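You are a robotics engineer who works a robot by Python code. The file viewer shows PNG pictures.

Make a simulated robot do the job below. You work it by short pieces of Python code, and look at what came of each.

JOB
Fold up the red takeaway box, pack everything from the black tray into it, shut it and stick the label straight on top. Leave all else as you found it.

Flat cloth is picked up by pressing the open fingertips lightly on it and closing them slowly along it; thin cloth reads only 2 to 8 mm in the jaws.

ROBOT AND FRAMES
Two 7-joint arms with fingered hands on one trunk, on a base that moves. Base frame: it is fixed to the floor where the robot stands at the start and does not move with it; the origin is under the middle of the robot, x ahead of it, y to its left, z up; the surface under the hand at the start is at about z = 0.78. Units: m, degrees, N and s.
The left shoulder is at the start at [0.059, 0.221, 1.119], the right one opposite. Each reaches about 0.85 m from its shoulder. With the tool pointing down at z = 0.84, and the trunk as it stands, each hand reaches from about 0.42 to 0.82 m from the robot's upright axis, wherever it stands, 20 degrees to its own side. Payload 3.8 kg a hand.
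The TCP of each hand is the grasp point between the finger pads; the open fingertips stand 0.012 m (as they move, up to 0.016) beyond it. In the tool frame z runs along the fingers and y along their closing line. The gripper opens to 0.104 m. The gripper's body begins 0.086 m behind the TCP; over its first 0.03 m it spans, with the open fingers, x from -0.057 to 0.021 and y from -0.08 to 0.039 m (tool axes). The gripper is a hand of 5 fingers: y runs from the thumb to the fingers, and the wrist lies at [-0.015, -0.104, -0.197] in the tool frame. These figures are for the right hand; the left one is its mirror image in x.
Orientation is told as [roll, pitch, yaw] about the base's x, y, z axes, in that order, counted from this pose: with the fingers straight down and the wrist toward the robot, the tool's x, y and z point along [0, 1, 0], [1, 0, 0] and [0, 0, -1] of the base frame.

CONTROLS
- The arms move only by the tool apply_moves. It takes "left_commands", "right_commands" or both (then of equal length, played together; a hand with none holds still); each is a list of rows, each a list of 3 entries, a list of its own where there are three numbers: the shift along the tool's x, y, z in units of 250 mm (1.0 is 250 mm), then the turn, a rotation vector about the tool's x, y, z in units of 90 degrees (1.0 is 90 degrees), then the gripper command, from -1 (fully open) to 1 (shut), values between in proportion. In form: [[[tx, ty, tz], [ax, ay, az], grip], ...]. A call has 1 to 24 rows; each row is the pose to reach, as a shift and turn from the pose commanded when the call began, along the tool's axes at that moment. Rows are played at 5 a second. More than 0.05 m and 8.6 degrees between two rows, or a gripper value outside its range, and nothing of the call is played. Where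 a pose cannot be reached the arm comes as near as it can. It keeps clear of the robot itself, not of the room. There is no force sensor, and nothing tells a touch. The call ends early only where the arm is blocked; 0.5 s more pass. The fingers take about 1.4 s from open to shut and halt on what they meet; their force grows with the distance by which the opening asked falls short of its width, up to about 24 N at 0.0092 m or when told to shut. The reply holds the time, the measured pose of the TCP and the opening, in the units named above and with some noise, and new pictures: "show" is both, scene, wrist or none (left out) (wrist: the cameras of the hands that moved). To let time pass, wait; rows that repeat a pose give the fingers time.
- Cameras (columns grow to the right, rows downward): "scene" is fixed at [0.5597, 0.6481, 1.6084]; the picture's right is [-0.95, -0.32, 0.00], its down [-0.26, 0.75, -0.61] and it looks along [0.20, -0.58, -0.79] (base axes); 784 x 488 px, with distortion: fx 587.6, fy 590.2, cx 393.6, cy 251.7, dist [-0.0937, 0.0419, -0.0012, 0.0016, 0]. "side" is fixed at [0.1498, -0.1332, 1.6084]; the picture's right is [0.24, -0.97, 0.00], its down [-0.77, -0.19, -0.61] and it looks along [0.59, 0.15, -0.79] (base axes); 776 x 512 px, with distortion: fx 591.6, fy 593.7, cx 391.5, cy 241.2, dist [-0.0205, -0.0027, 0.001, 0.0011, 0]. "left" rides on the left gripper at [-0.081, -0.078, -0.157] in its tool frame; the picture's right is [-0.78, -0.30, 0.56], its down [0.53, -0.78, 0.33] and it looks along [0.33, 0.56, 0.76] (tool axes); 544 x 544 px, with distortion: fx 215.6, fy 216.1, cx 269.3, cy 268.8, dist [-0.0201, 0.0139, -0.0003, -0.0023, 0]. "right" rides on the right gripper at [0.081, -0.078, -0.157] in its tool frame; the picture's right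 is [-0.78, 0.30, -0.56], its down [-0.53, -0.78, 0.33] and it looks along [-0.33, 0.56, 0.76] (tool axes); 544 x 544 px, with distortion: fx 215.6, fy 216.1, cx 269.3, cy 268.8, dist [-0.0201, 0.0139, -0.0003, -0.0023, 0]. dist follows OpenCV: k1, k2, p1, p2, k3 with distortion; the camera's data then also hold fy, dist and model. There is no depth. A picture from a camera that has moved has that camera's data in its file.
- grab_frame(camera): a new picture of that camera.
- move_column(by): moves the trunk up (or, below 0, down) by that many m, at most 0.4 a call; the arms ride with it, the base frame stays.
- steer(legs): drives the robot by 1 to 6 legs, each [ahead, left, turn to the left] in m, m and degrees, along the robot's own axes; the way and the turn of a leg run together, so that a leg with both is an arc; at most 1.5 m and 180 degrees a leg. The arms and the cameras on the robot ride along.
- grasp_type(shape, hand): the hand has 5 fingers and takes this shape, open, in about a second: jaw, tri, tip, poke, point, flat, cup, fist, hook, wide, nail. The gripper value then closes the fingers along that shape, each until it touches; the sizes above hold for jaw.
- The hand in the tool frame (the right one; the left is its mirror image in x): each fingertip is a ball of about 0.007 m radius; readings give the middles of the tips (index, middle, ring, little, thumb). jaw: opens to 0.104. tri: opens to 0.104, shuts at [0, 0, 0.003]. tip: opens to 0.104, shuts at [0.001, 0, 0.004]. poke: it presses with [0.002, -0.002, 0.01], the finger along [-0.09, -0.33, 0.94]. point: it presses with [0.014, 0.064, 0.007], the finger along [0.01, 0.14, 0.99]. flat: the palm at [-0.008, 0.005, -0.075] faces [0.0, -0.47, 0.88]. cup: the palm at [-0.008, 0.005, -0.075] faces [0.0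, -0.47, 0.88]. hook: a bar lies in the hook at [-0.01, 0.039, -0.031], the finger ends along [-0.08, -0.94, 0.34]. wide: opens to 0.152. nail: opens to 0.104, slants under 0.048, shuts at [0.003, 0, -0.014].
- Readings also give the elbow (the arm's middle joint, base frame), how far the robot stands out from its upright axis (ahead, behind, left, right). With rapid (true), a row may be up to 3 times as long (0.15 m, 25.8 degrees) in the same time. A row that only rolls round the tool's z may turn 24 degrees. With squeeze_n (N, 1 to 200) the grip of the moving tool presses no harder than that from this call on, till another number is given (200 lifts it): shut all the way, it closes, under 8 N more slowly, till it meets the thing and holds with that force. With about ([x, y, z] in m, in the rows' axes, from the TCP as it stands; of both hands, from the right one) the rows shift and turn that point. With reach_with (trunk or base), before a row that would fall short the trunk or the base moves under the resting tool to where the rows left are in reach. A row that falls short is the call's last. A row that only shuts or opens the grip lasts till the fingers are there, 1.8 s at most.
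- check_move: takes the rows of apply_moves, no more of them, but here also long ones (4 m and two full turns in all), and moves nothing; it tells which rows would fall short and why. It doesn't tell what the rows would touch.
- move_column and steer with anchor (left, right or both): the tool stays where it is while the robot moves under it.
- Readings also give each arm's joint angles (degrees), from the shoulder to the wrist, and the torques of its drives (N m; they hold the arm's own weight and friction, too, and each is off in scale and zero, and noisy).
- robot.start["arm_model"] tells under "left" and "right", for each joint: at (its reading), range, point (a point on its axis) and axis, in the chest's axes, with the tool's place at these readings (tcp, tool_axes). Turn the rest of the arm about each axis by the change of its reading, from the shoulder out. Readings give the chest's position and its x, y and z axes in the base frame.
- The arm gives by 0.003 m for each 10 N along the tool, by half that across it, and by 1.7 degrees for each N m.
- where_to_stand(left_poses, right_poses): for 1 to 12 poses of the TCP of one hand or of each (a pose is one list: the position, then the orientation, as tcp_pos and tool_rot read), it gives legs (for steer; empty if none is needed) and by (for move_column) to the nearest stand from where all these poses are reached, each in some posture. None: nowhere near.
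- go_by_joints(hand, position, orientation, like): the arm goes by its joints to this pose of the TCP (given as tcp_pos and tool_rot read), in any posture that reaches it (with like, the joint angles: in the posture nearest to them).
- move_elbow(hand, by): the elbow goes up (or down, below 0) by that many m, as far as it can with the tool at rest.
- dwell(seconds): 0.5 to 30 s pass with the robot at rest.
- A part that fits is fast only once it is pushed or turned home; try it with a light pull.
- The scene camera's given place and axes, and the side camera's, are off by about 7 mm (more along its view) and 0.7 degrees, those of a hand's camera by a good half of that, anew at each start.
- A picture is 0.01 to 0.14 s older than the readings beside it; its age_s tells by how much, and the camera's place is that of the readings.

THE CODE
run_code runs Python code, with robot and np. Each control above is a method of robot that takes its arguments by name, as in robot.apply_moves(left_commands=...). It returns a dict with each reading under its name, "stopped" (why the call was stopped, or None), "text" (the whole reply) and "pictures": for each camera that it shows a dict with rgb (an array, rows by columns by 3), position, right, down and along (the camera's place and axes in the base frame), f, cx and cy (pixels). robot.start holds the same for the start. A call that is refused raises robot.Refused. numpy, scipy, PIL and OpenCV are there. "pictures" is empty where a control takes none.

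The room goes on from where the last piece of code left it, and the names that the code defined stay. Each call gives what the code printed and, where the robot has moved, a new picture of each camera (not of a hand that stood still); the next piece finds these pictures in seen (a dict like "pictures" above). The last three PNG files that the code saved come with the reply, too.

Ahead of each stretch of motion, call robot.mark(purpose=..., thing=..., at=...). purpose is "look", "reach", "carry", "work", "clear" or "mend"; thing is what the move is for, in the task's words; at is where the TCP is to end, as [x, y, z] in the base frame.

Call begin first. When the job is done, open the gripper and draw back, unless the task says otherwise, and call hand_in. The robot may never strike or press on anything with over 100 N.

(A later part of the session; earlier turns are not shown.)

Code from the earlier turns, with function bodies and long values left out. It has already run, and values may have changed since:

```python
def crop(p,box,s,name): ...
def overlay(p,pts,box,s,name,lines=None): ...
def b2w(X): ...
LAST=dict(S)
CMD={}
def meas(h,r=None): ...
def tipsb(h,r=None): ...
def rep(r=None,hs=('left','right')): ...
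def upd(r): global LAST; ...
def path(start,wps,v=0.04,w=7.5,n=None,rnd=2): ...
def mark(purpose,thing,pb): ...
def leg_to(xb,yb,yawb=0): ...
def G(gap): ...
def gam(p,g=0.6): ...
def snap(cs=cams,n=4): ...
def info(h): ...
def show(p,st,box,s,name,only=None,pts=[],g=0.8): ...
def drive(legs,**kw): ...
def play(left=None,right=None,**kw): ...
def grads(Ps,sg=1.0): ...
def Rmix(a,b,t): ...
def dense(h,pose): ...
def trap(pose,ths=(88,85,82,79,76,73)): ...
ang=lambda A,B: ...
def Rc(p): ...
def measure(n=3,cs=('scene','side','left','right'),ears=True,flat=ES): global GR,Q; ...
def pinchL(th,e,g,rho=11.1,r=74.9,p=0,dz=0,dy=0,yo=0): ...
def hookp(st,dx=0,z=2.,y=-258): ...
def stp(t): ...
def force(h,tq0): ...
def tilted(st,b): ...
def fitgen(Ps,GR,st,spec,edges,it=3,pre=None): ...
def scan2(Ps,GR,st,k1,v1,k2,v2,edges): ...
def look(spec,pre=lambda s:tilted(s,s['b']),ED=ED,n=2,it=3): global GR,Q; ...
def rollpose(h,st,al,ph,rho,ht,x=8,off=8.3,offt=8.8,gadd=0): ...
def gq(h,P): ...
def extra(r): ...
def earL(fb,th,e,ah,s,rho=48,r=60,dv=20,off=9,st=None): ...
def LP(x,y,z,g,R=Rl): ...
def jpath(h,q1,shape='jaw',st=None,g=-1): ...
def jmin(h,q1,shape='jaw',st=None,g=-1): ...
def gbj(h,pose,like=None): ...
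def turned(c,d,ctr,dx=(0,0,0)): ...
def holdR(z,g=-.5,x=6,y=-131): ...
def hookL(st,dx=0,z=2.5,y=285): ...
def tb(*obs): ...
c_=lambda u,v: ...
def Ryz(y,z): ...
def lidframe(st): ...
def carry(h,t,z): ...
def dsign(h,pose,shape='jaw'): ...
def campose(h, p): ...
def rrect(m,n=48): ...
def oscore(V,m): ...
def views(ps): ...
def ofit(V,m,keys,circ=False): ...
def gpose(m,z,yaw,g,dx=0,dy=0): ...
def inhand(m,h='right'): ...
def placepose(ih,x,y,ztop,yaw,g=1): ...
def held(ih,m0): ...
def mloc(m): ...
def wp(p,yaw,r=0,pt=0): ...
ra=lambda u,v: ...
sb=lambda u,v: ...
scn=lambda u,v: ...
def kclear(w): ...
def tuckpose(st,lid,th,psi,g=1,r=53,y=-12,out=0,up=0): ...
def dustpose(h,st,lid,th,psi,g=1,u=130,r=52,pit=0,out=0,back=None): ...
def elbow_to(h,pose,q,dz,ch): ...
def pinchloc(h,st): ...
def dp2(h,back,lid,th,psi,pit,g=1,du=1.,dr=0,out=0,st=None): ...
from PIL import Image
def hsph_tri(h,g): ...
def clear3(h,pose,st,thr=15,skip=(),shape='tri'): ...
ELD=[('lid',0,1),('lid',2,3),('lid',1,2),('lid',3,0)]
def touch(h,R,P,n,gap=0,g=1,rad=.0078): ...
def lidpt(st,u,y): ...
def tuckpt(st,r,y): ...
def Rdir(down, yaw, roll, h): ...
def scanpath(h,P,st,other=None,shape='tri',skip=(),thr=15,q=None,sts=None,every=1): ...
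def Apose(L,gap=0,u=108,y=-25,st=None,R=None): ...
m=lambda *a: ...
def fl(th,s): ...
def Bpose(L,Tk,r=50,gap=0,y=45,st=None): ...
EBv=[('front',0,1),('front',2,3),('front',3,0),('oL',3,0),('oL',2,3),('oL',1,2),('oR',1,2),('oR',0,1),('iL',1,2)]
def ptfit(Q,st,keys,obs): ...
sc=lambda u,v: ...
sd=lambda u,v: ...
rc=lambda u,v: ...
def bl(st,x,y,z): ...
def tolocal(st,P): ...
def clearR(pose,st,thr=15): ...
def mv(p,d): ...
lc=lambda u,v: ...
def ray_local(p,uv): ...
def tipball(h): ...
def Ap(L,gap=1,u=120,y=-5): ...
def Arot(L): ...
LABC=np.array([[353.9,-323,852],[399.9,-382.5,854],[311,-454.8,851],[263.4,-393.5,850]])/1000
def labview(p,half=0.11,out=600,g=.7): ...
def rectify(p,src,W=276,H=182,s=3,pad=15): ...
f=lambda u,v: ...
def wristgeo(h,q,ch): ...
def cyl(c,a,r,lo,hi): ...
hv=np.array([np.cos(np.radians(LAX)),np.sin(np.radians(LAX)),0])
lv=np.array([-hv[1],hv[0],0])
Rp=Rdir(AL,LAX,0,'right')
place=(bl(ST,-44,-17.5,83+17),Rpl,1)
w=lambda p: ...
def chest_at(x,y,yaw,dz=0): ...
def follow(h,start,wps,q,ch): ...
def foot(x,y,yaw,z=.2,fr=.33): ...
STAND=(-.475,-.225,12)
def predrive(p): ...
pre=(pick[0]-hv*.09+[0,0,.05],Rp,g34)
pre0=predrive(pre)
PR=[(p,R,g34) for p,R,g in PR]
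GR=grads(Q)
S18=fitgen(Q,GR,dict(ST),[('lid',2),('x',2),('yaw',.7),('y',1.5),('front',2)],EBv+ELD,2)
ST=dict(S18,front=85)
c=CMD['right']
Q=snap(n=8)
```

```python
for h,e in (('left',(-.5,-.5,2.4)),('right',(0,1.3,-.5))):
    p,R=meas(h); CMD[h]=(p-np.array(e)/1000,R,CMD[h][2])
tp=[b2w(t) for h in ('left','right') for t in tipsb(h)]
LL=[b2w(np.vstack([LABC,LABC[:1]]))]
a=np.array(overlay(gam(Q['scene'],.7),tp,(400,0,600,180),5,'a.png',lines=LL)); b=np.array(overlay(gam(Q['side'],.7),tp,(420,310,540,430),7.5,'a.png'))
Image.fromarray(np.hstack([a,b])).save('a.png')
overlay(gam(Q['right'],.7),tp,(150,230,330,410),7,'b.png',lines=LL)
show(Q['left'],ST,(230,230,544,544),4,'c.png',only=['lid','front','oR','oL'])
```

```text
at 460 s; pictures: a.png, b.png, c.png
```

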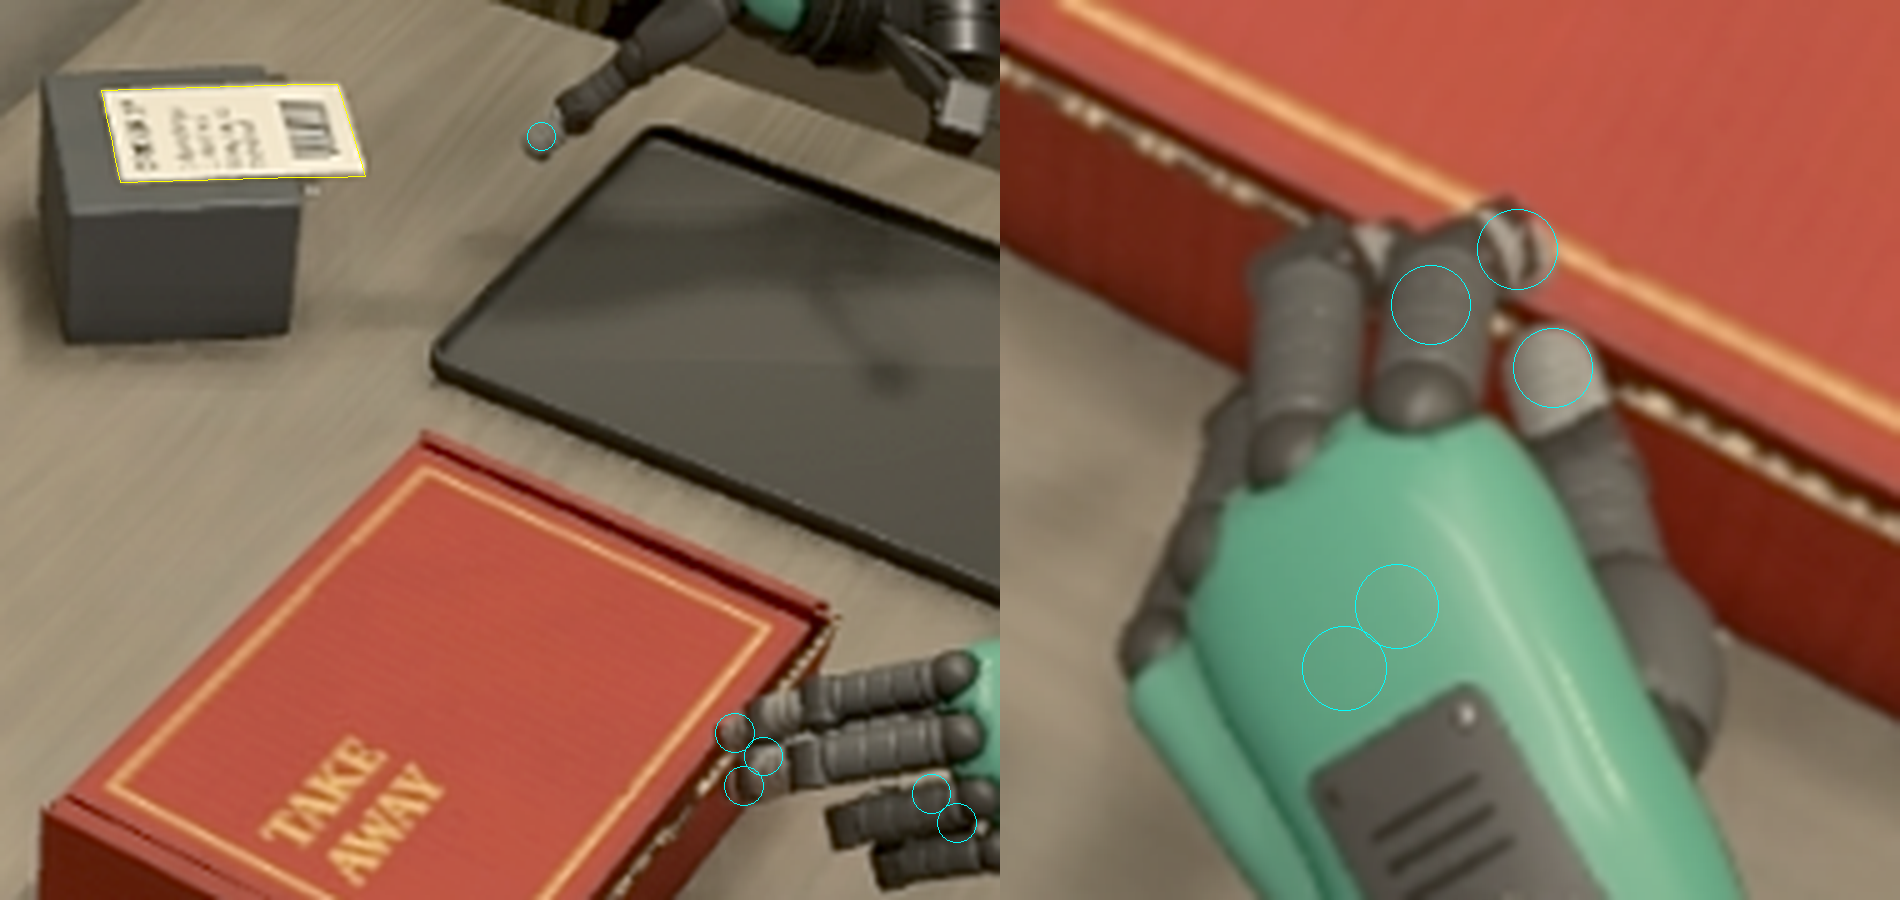

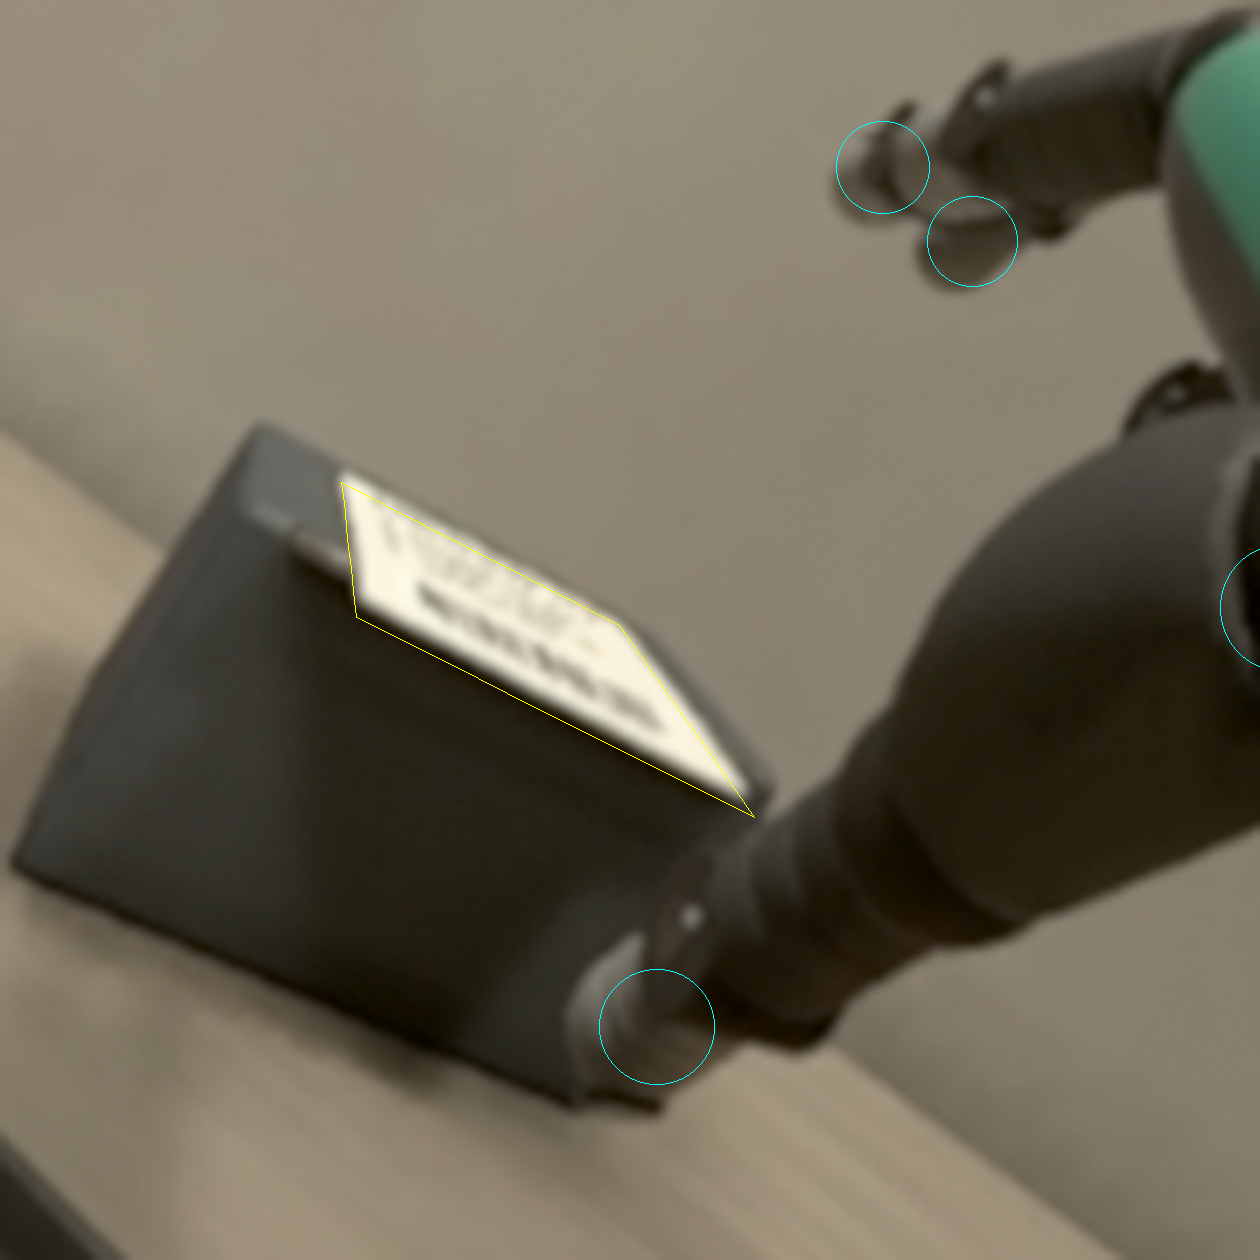

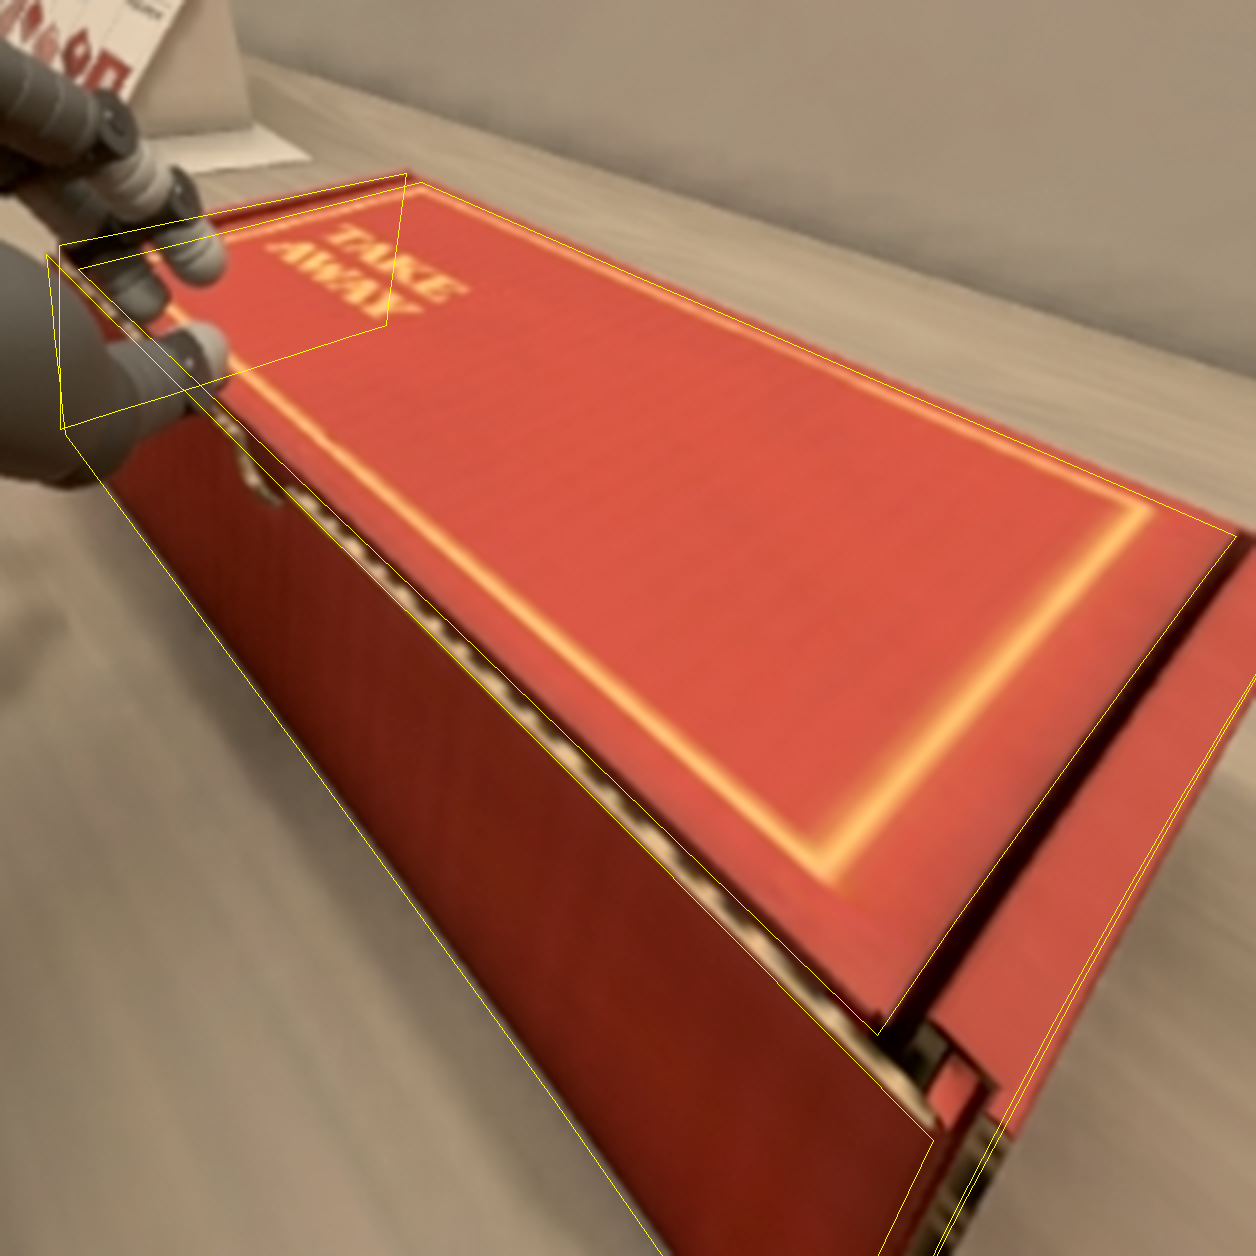

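```python
LE=np.array([.2872,-.4242,.8528]); g30=G(.030)
pick=(LE+hv*.013+[0,0,.0015],Rp,g30)
near=(pick[0]-hv*.022,Rp,g30)
PR=path(CMD['right'],[(pick[0]-hv*.05+[0,0,.006],Rp,g30),near],v=.016); PR=[(p,R,g30) for p,R,g in PR]
print(len(PR)); scanpath('right',PR,ST,None,every=2)
mark('reach','label',pick[0])
play(right=PR); info('right')
Q=snap(n=8)
tp=[b2w(t) for t in tipsb('right')]
overlay(gam(Q['scene'],.7),tp,(400,0,600,100),8,'a.png',lines=LL); overlay(gam(Q['right'],.7),tp,(180,220,360,400),7,'b.png',lines=[b2w(np.vstack([LABC,LABC[:1]])+[0,0,.002])])
```

```text
5
0 [ 241 -458  887] [ 46  66 -57  71  37  40  36] e0 hh None {}
2 [ 258 -447  865] [ 49  60 -59  64  35  41  36] e0 hh None {}
4 [ 280 -430  854] [ 53  53 -61  56  32  42  38] e0 hh None {}
left p [-63.5 -63.2 909.9] rpy [-49.5 -32.8  78.5] err [-3.5  1.8  3.6] [-0.4 -0.2  0. ] gap 0.0062 tri q [11, 13, -57, 126, -75, -93, 104]
right p [ 276.8 -424.7  855.1] rpy [ -0.2 -62.9  38.8] err [-3.4  5.1  0.8] [-0.1  0.   0.1] gap 0.0327 tri q [53, 53, -60, 56, 31, 42, 38]
right tips_tool [[7.8, 20.5, 3.6], [-9.9, 19.8, 3.2], [-25.1, -7.0, -56.0], [-35.7, -8.1, -62.4], [0.0, -25.8, 2.9]] 
   tips [[281.7, -410.8, 871.7], [292.2, -425.0, 871.3], [251.0, -477.4, 874.4], [252.7, -489.6, 876.4], [269.6, -430.5, 830.8]] 
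   tq [12.02, 6.57, 6.76, 1.75, 0.5, 0.79, -0.02]
at 461 s; pictures: scene, right, left, side, a.png, b.png
```

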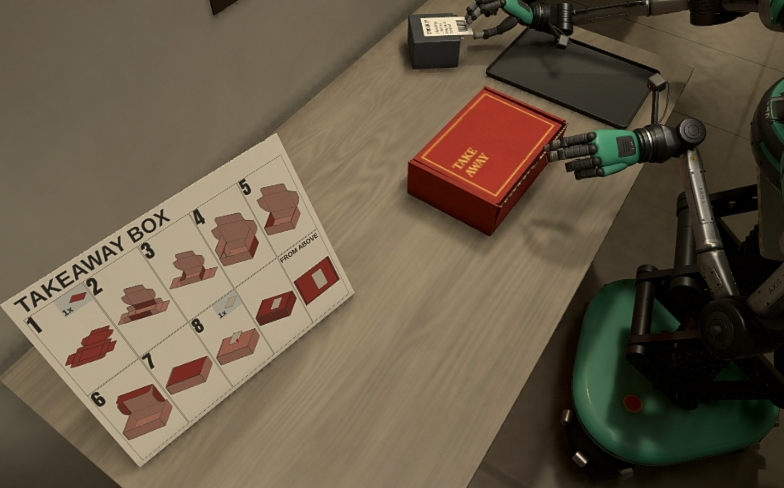

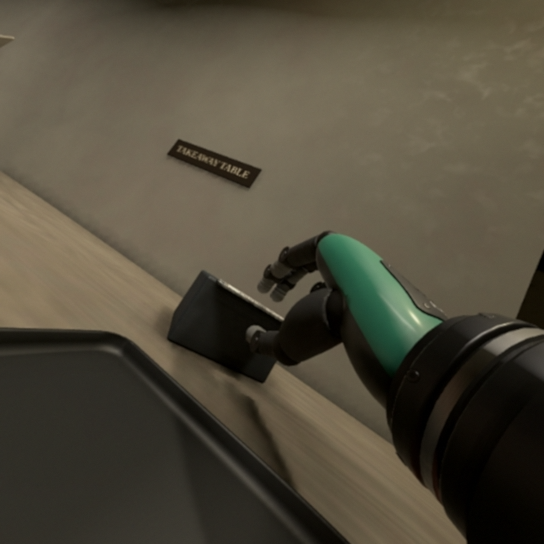

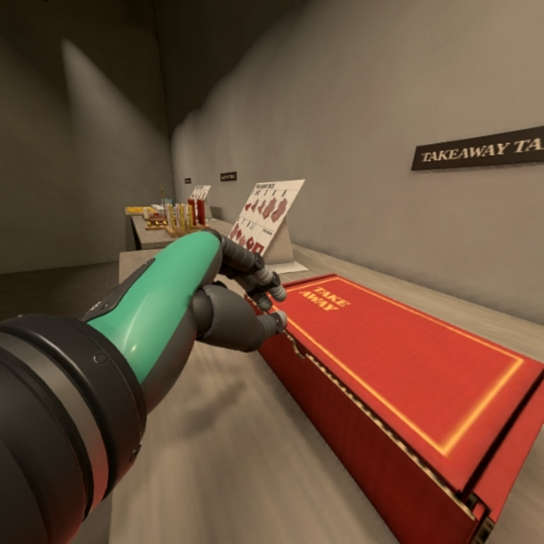

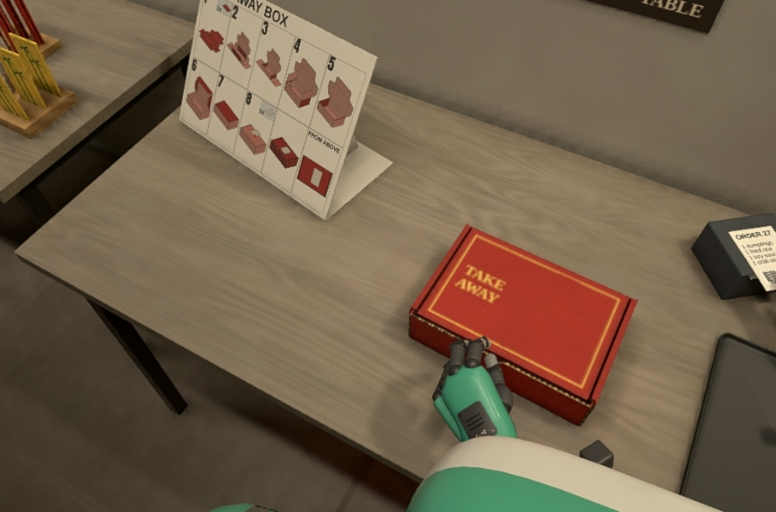

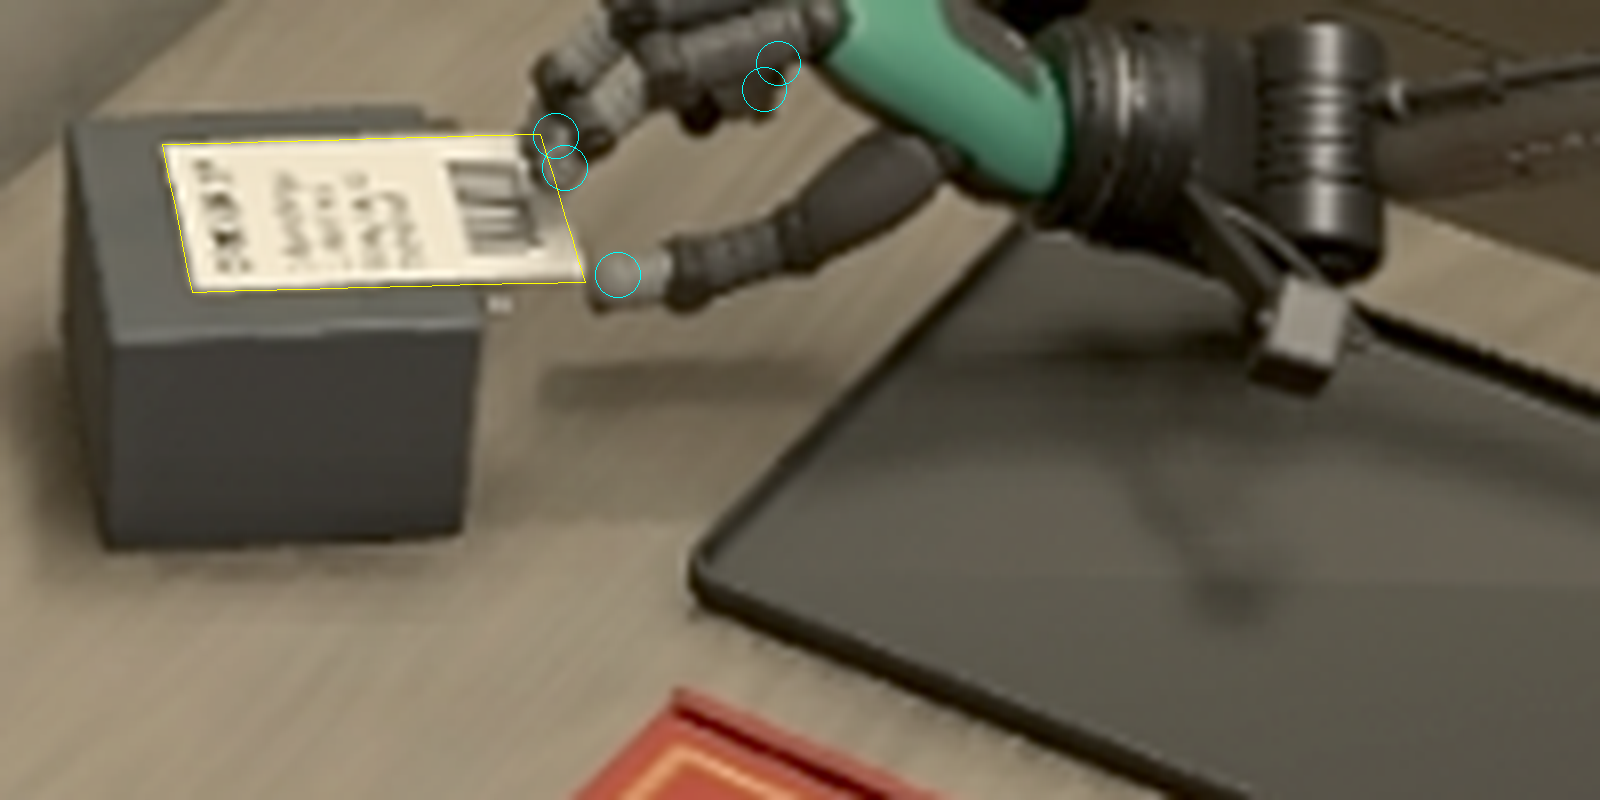

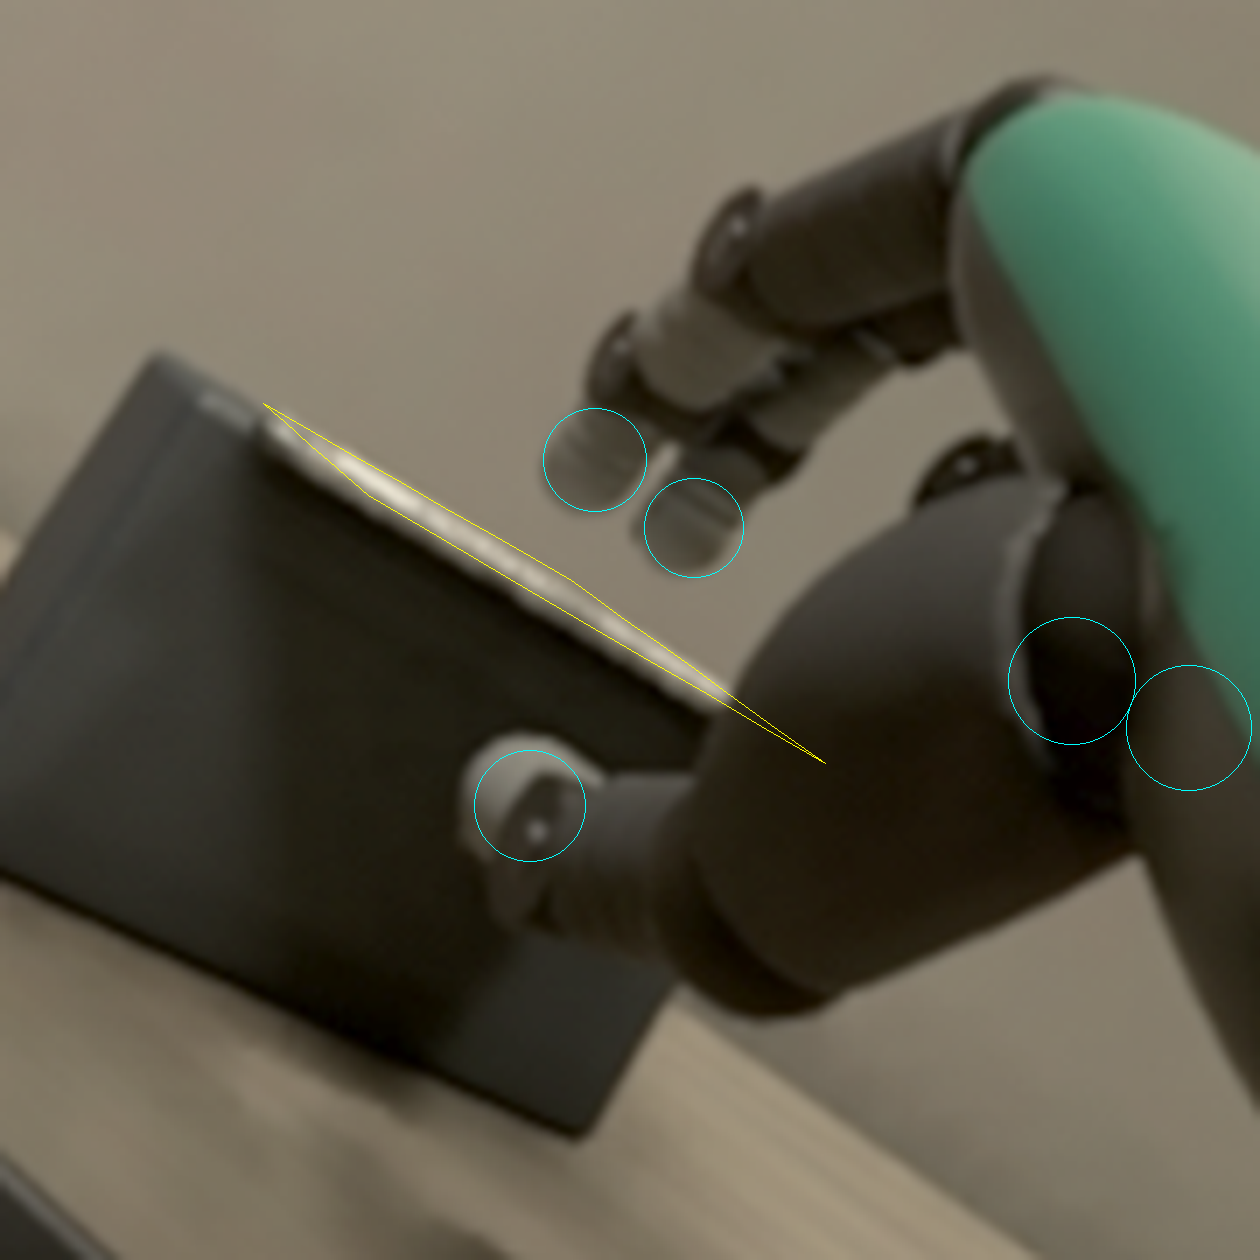

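```python
p,R=meas('right'); CMD['right']=(p,Rp,g30)
p,R=meas('left'); CMD['left']=(p-m(-.5,-.5,2.4),R,CMD['left'][2])
LE=np.array([.2872,-.4242,.8525]); g18=G(.018)
pick=(LE+hv*.0135+[0,0,.0015],Rp,g18)
PR=path(CMD['right'],[pick],n=3); PR=[(p,R,g18) for p,R,g in PR]
play(right=PR+[PR[-1]])
p,R=meas('right'); print('along/lateral/z',np.round(np.array([(p-LE)@hv,(p-LE)@lv,(p-LE)[2]])*1000,1)); info('right')
Q=snap(['right','scene'],n=4); tp=[b2w(t) for t in tipsb('right')]
overlay(gam(Q['scene'],.7),tp,(400,0,540,80),11,'a.png'); overlay(gam(Q['right'],.7),tp,(200,240,340,380),8,'b.png')
```

```text
left p [-63.3 -63.1 909.7] rpy [-49.5 -32.8  78.5] err [-0.3 -0.4  2.2] [0. 0. 0.] gap 0.0062 tri q [11, 13, -57, 126, -75, -93, 104]
right p [ 298.8 -415.3  855.4] rpy [ -0.2 -62.9  38.8] err [1.  0.5 1.4] [-0.1  0.   0.1] gap 0.0191 tri q [57, 48, -62, 48, 28, 44, 42]
along/lateral/z [14.6 -0.3  2.9]
right tips_tool [[9.3, 16.5, 3.9], [-8.6, 15.4, 3.2], [-24.8, -6.9, -55.2], [-36.5, -9.0, -60.8], [-0.1, -17.1, 2.7]] 
   tips [[301.6, -401.2, 868.3], [311.9, -415.9, 867.7], [273.4, -467.3, 874.4], [276.1, -480.1, 875.1], [294.7, -418.8, 838.9]] 
   tq [13.36, 5.76, 5.91, 1.81, 0.48, 0.75, -0.01]
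at 463 s; pictures: scene, right, side, a.png, b.png
```

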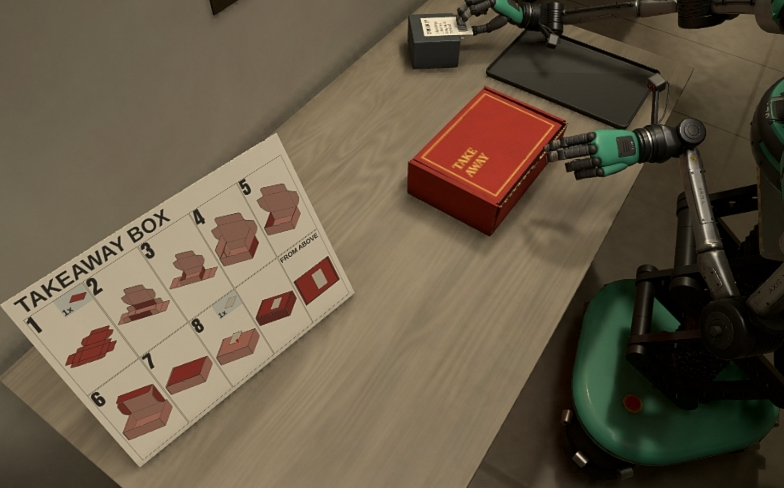

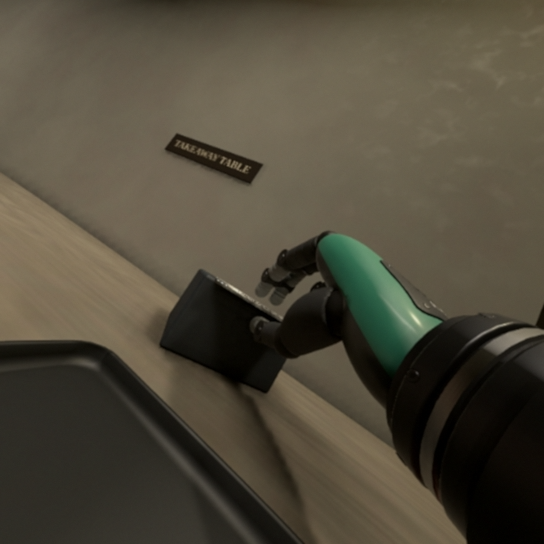

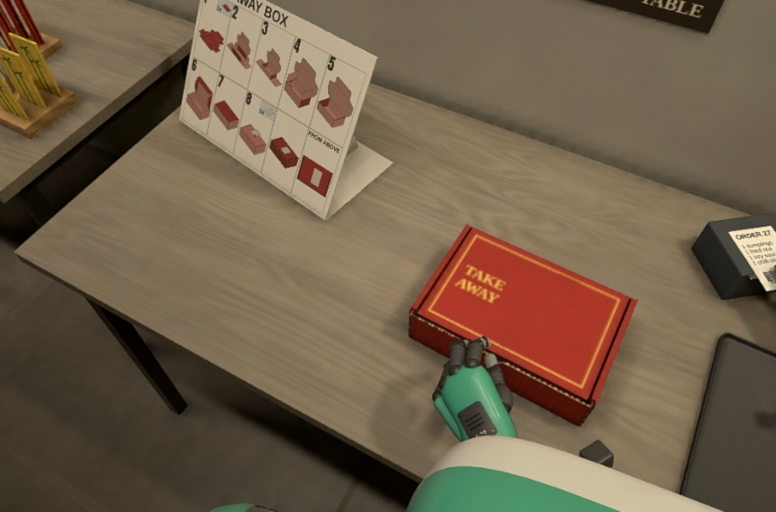

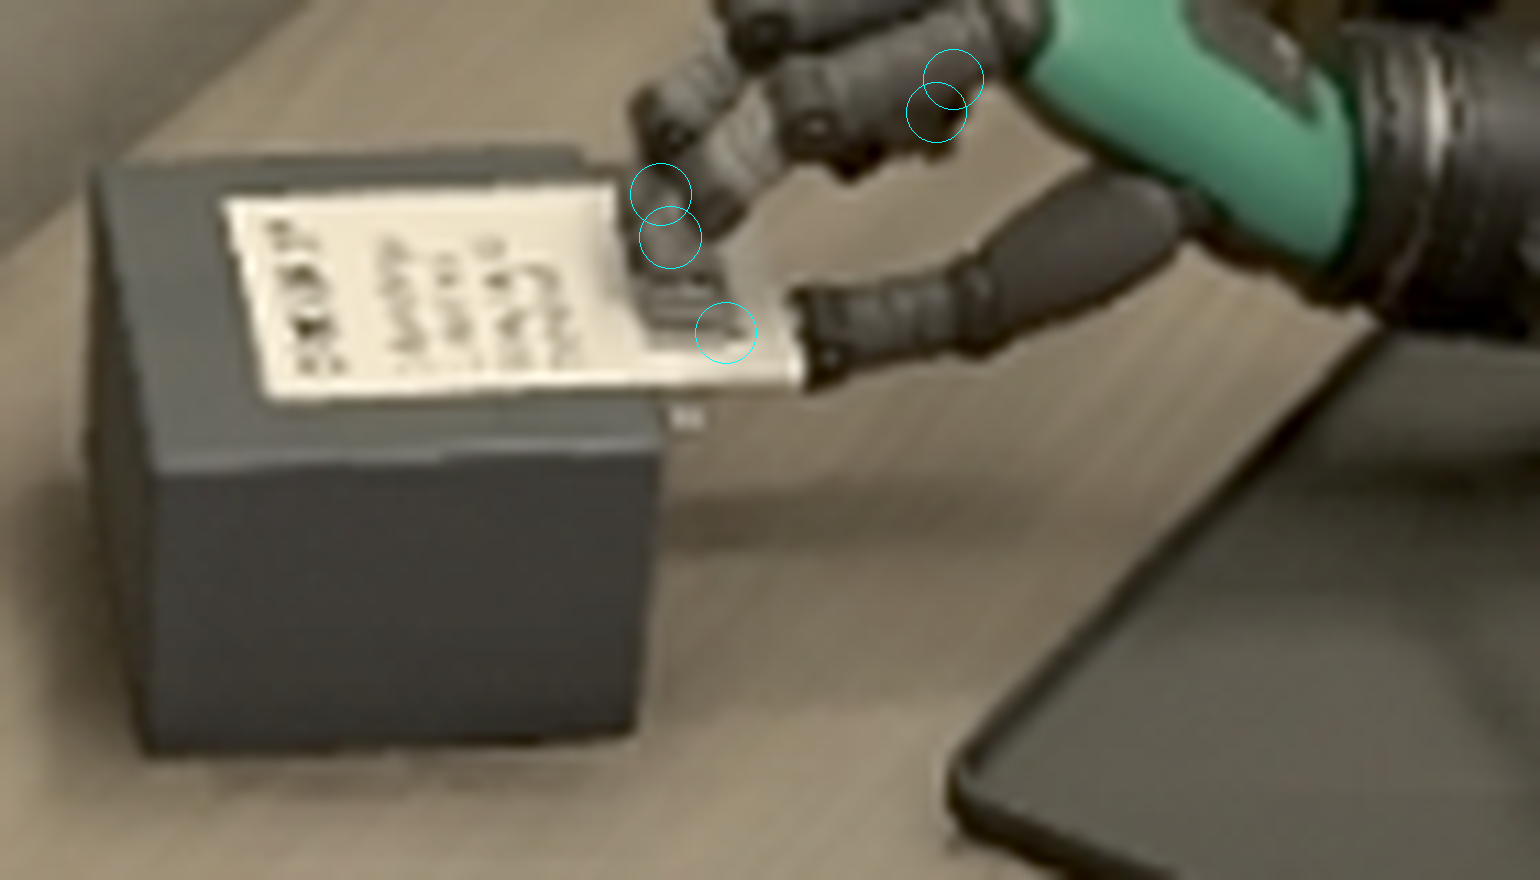

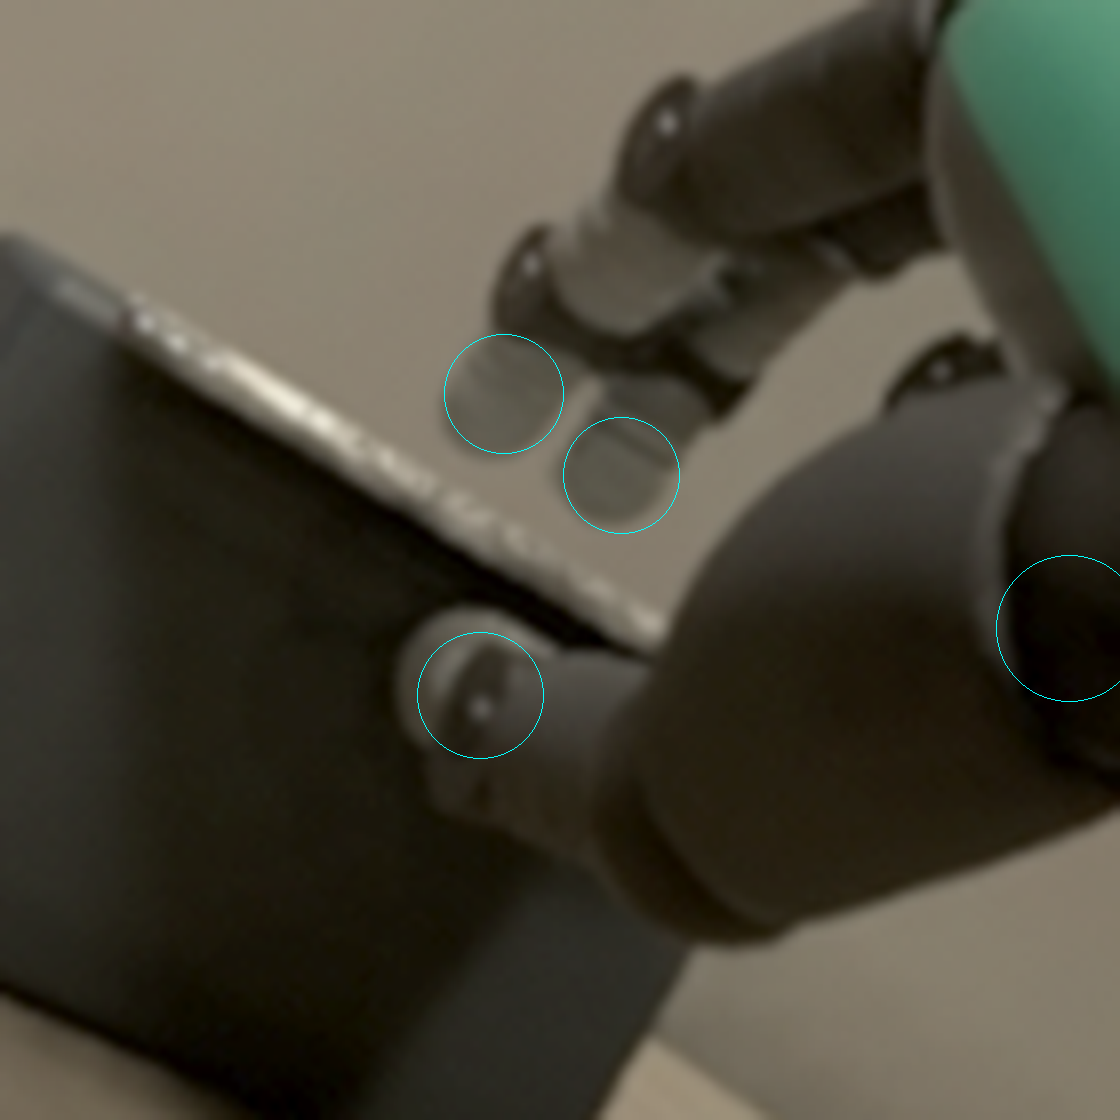

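```python
c=CMD['right']; tq0=np.array(LAST['right_joint torques'])
play(right=[(c[0],c[1],1)],squeeze_n=8); upd(robot.dwell(seconds=0.5)); rep(); info('right')
Q=snap(['right','scene','side'],n=4); tp=[b2w(t) for t in tipsb('right')]
overlay(gam(Q['scene'],.7),tp,(400,0,540,80),11,'a.png'); overlay(gam(Q['right'],.7),[],(200,240,340,380),8,'b.png')
```

```text
left p [-63.6 -62.9 909.8] rpy [-49.5 -32.8  78.5] err [-0.6 -0.2  2.3] [0. 0. 0.] gap 0.0062 tri q [11, 13, -57, 126, -75, -93, 104]
right p [ 299.8 -414.7  856.9] rpy [ -0.2 -63.   38.8] err [2.  1.  2.9] [-0.1 -0.1  0.1] gap 0.0027 tri q [57, 48, -62, 48, 28, 44, 42]
left p [-63.8 -63.  909.8] rpy [-49.5 -32.8  78.5] err [-0.8 -0.3  2.3] [0. 0. 0.] gap 0.0062 tri q [11, 13, -57, 126, -75, -93, 104]
right p [ 298.1 -415.1  857.5] rpy [ -0.1 -63.2  38.8] err [0.4 0.7 3.5] [ 0.1 -0.2  0.2] gap 0.0011 tri q [57, 48, -62, 48, 28, 44, 42]
right tips_tool [[7.9, 6.7, 5.0], [-9.3, 7.2, 3.3], [-24.6, -7.2, -60.8], [-36.6, -7.8, -66.1], [0.0, -6.2, 1.7]] 
   tips [[299.0, -404.2, 861.2], [308.8, -418.5, 862.4], [268.6, -470.2, 878.5], [272.2, -482.7, 880.4], [297.1, -415.9, 851.2]] 
   tq [10.88, 4.8, 4.37, 0.9, -0.01, 0.29, -0.04]
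at 465 s; pictures: scene, right, side, a.png, b.png
```

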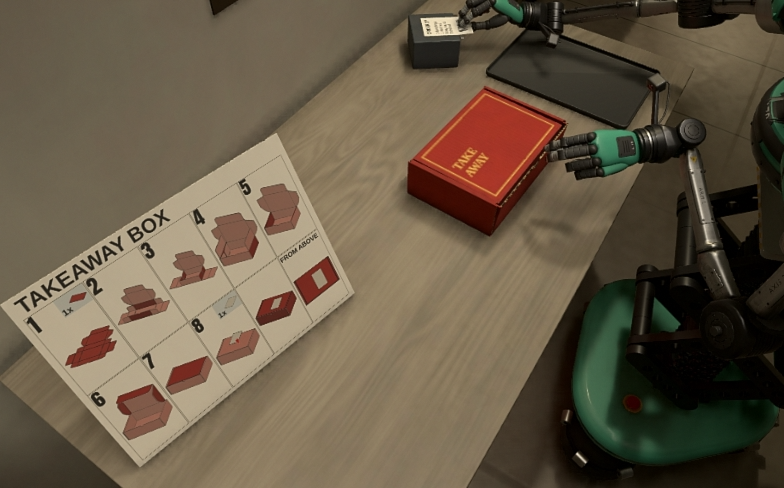

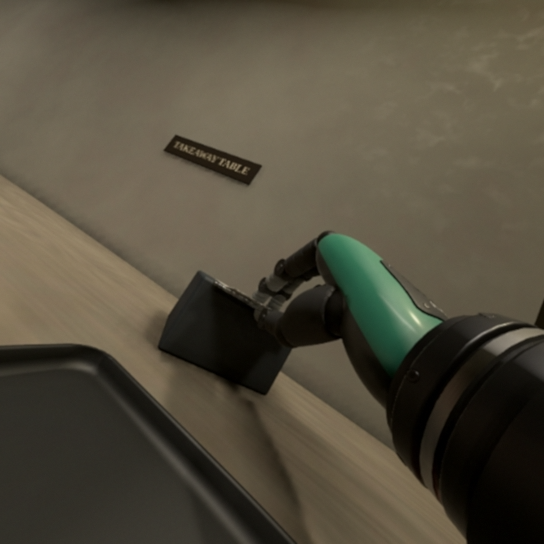

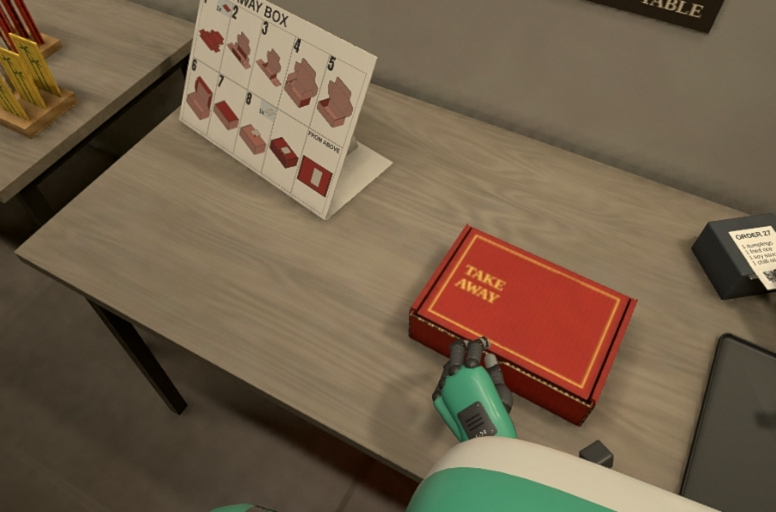

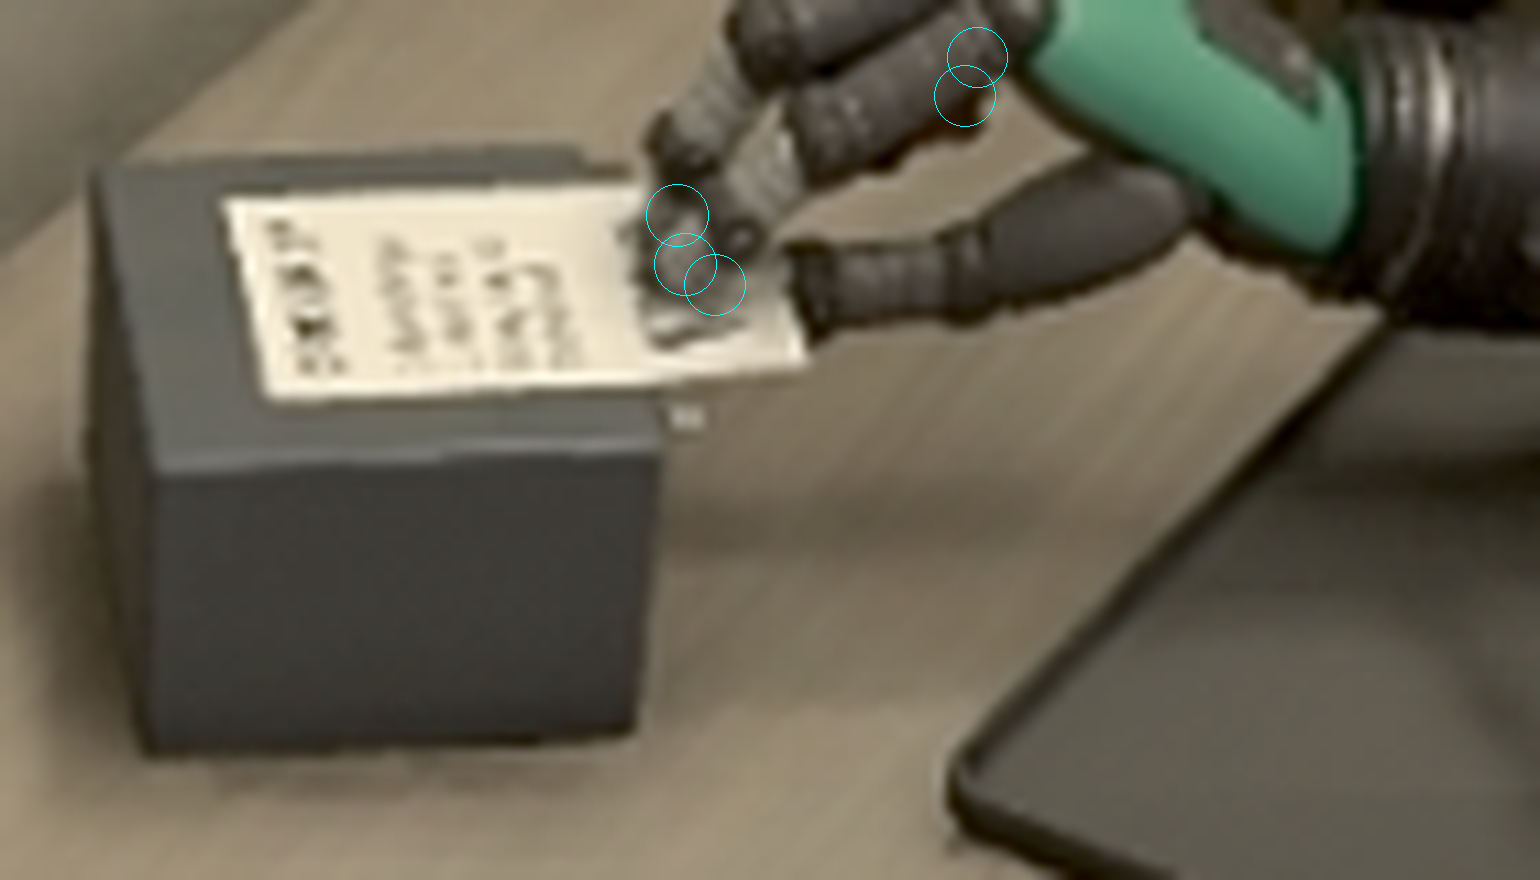

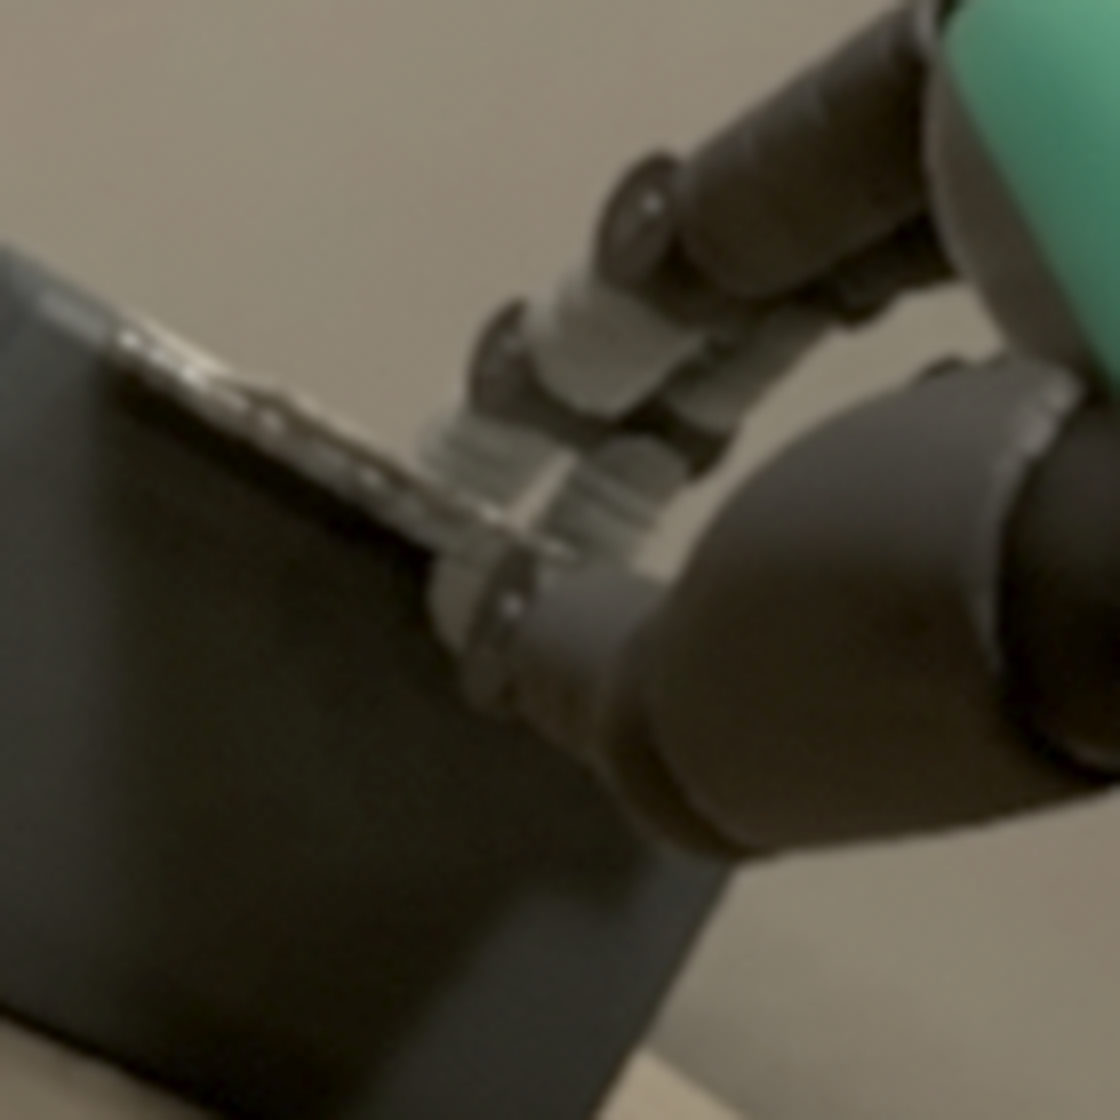

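```python
c=CMD['right']
mark('carry','label',place[0])
PR=[(c[0]+[0,0,z/1000]-hv*b/1000,c[1],1) for z,b in ((5,0),(11,0),(18,0))]
play(right=PR); info('right')
Q=snap(['right','scene','side'],n=4); tp=[b2w(t) for t in tipsb('right')]
overlay(gam(Q['scene'],.7),[],(400,0,540,80),11,'a.png',lines=LL); overlay(gam(Q['right'],.6),[],(170,230,330,390),7,'b.png'); overlay(gam(Q['side'],.7),[],(680,190,776,310),8,'c.png',lines=LL)
```

```text
left p [-63.4 -63.2 909.8] rpy [-49.5 -32.8  78.5] err [-0.4 -0.5  2.3] [0. 0. 0.] gap 0.0062 tri q [11, 13, -57, 126, -75, -93, 104]
right p [ 299.6 -416.4  873.2] rpy [ -0.3 -62.9  38.8] err [ 1.8 -0.7  1.2] [-0.2 -0.   0. ] gap 0.0006 tri q [57, 50, -62, 52, 28, 41, 42]
right tips_tool [[7.6, 4.9, 3.9], [-9.1, 5.6, 3.1], [-24.9, -4.2, -65.9], [-37.5, -5.7, -69.4], [-0.1, -4.8, 1.0]] 
   tips [[299.3, -406.9, 875.8], [309.4, -420.3, 876.8], [267.7, -473.6, 899.5], [272.6, -485.8, 899.8], [298.7, -417.3, 868.5]] 
   tq [13.49, 4.82, 6.22, 1.32, 0.4, 0.91, 0.04]
at 466 s; pictures: scene, right, side, a.png, b.png, c.png
```

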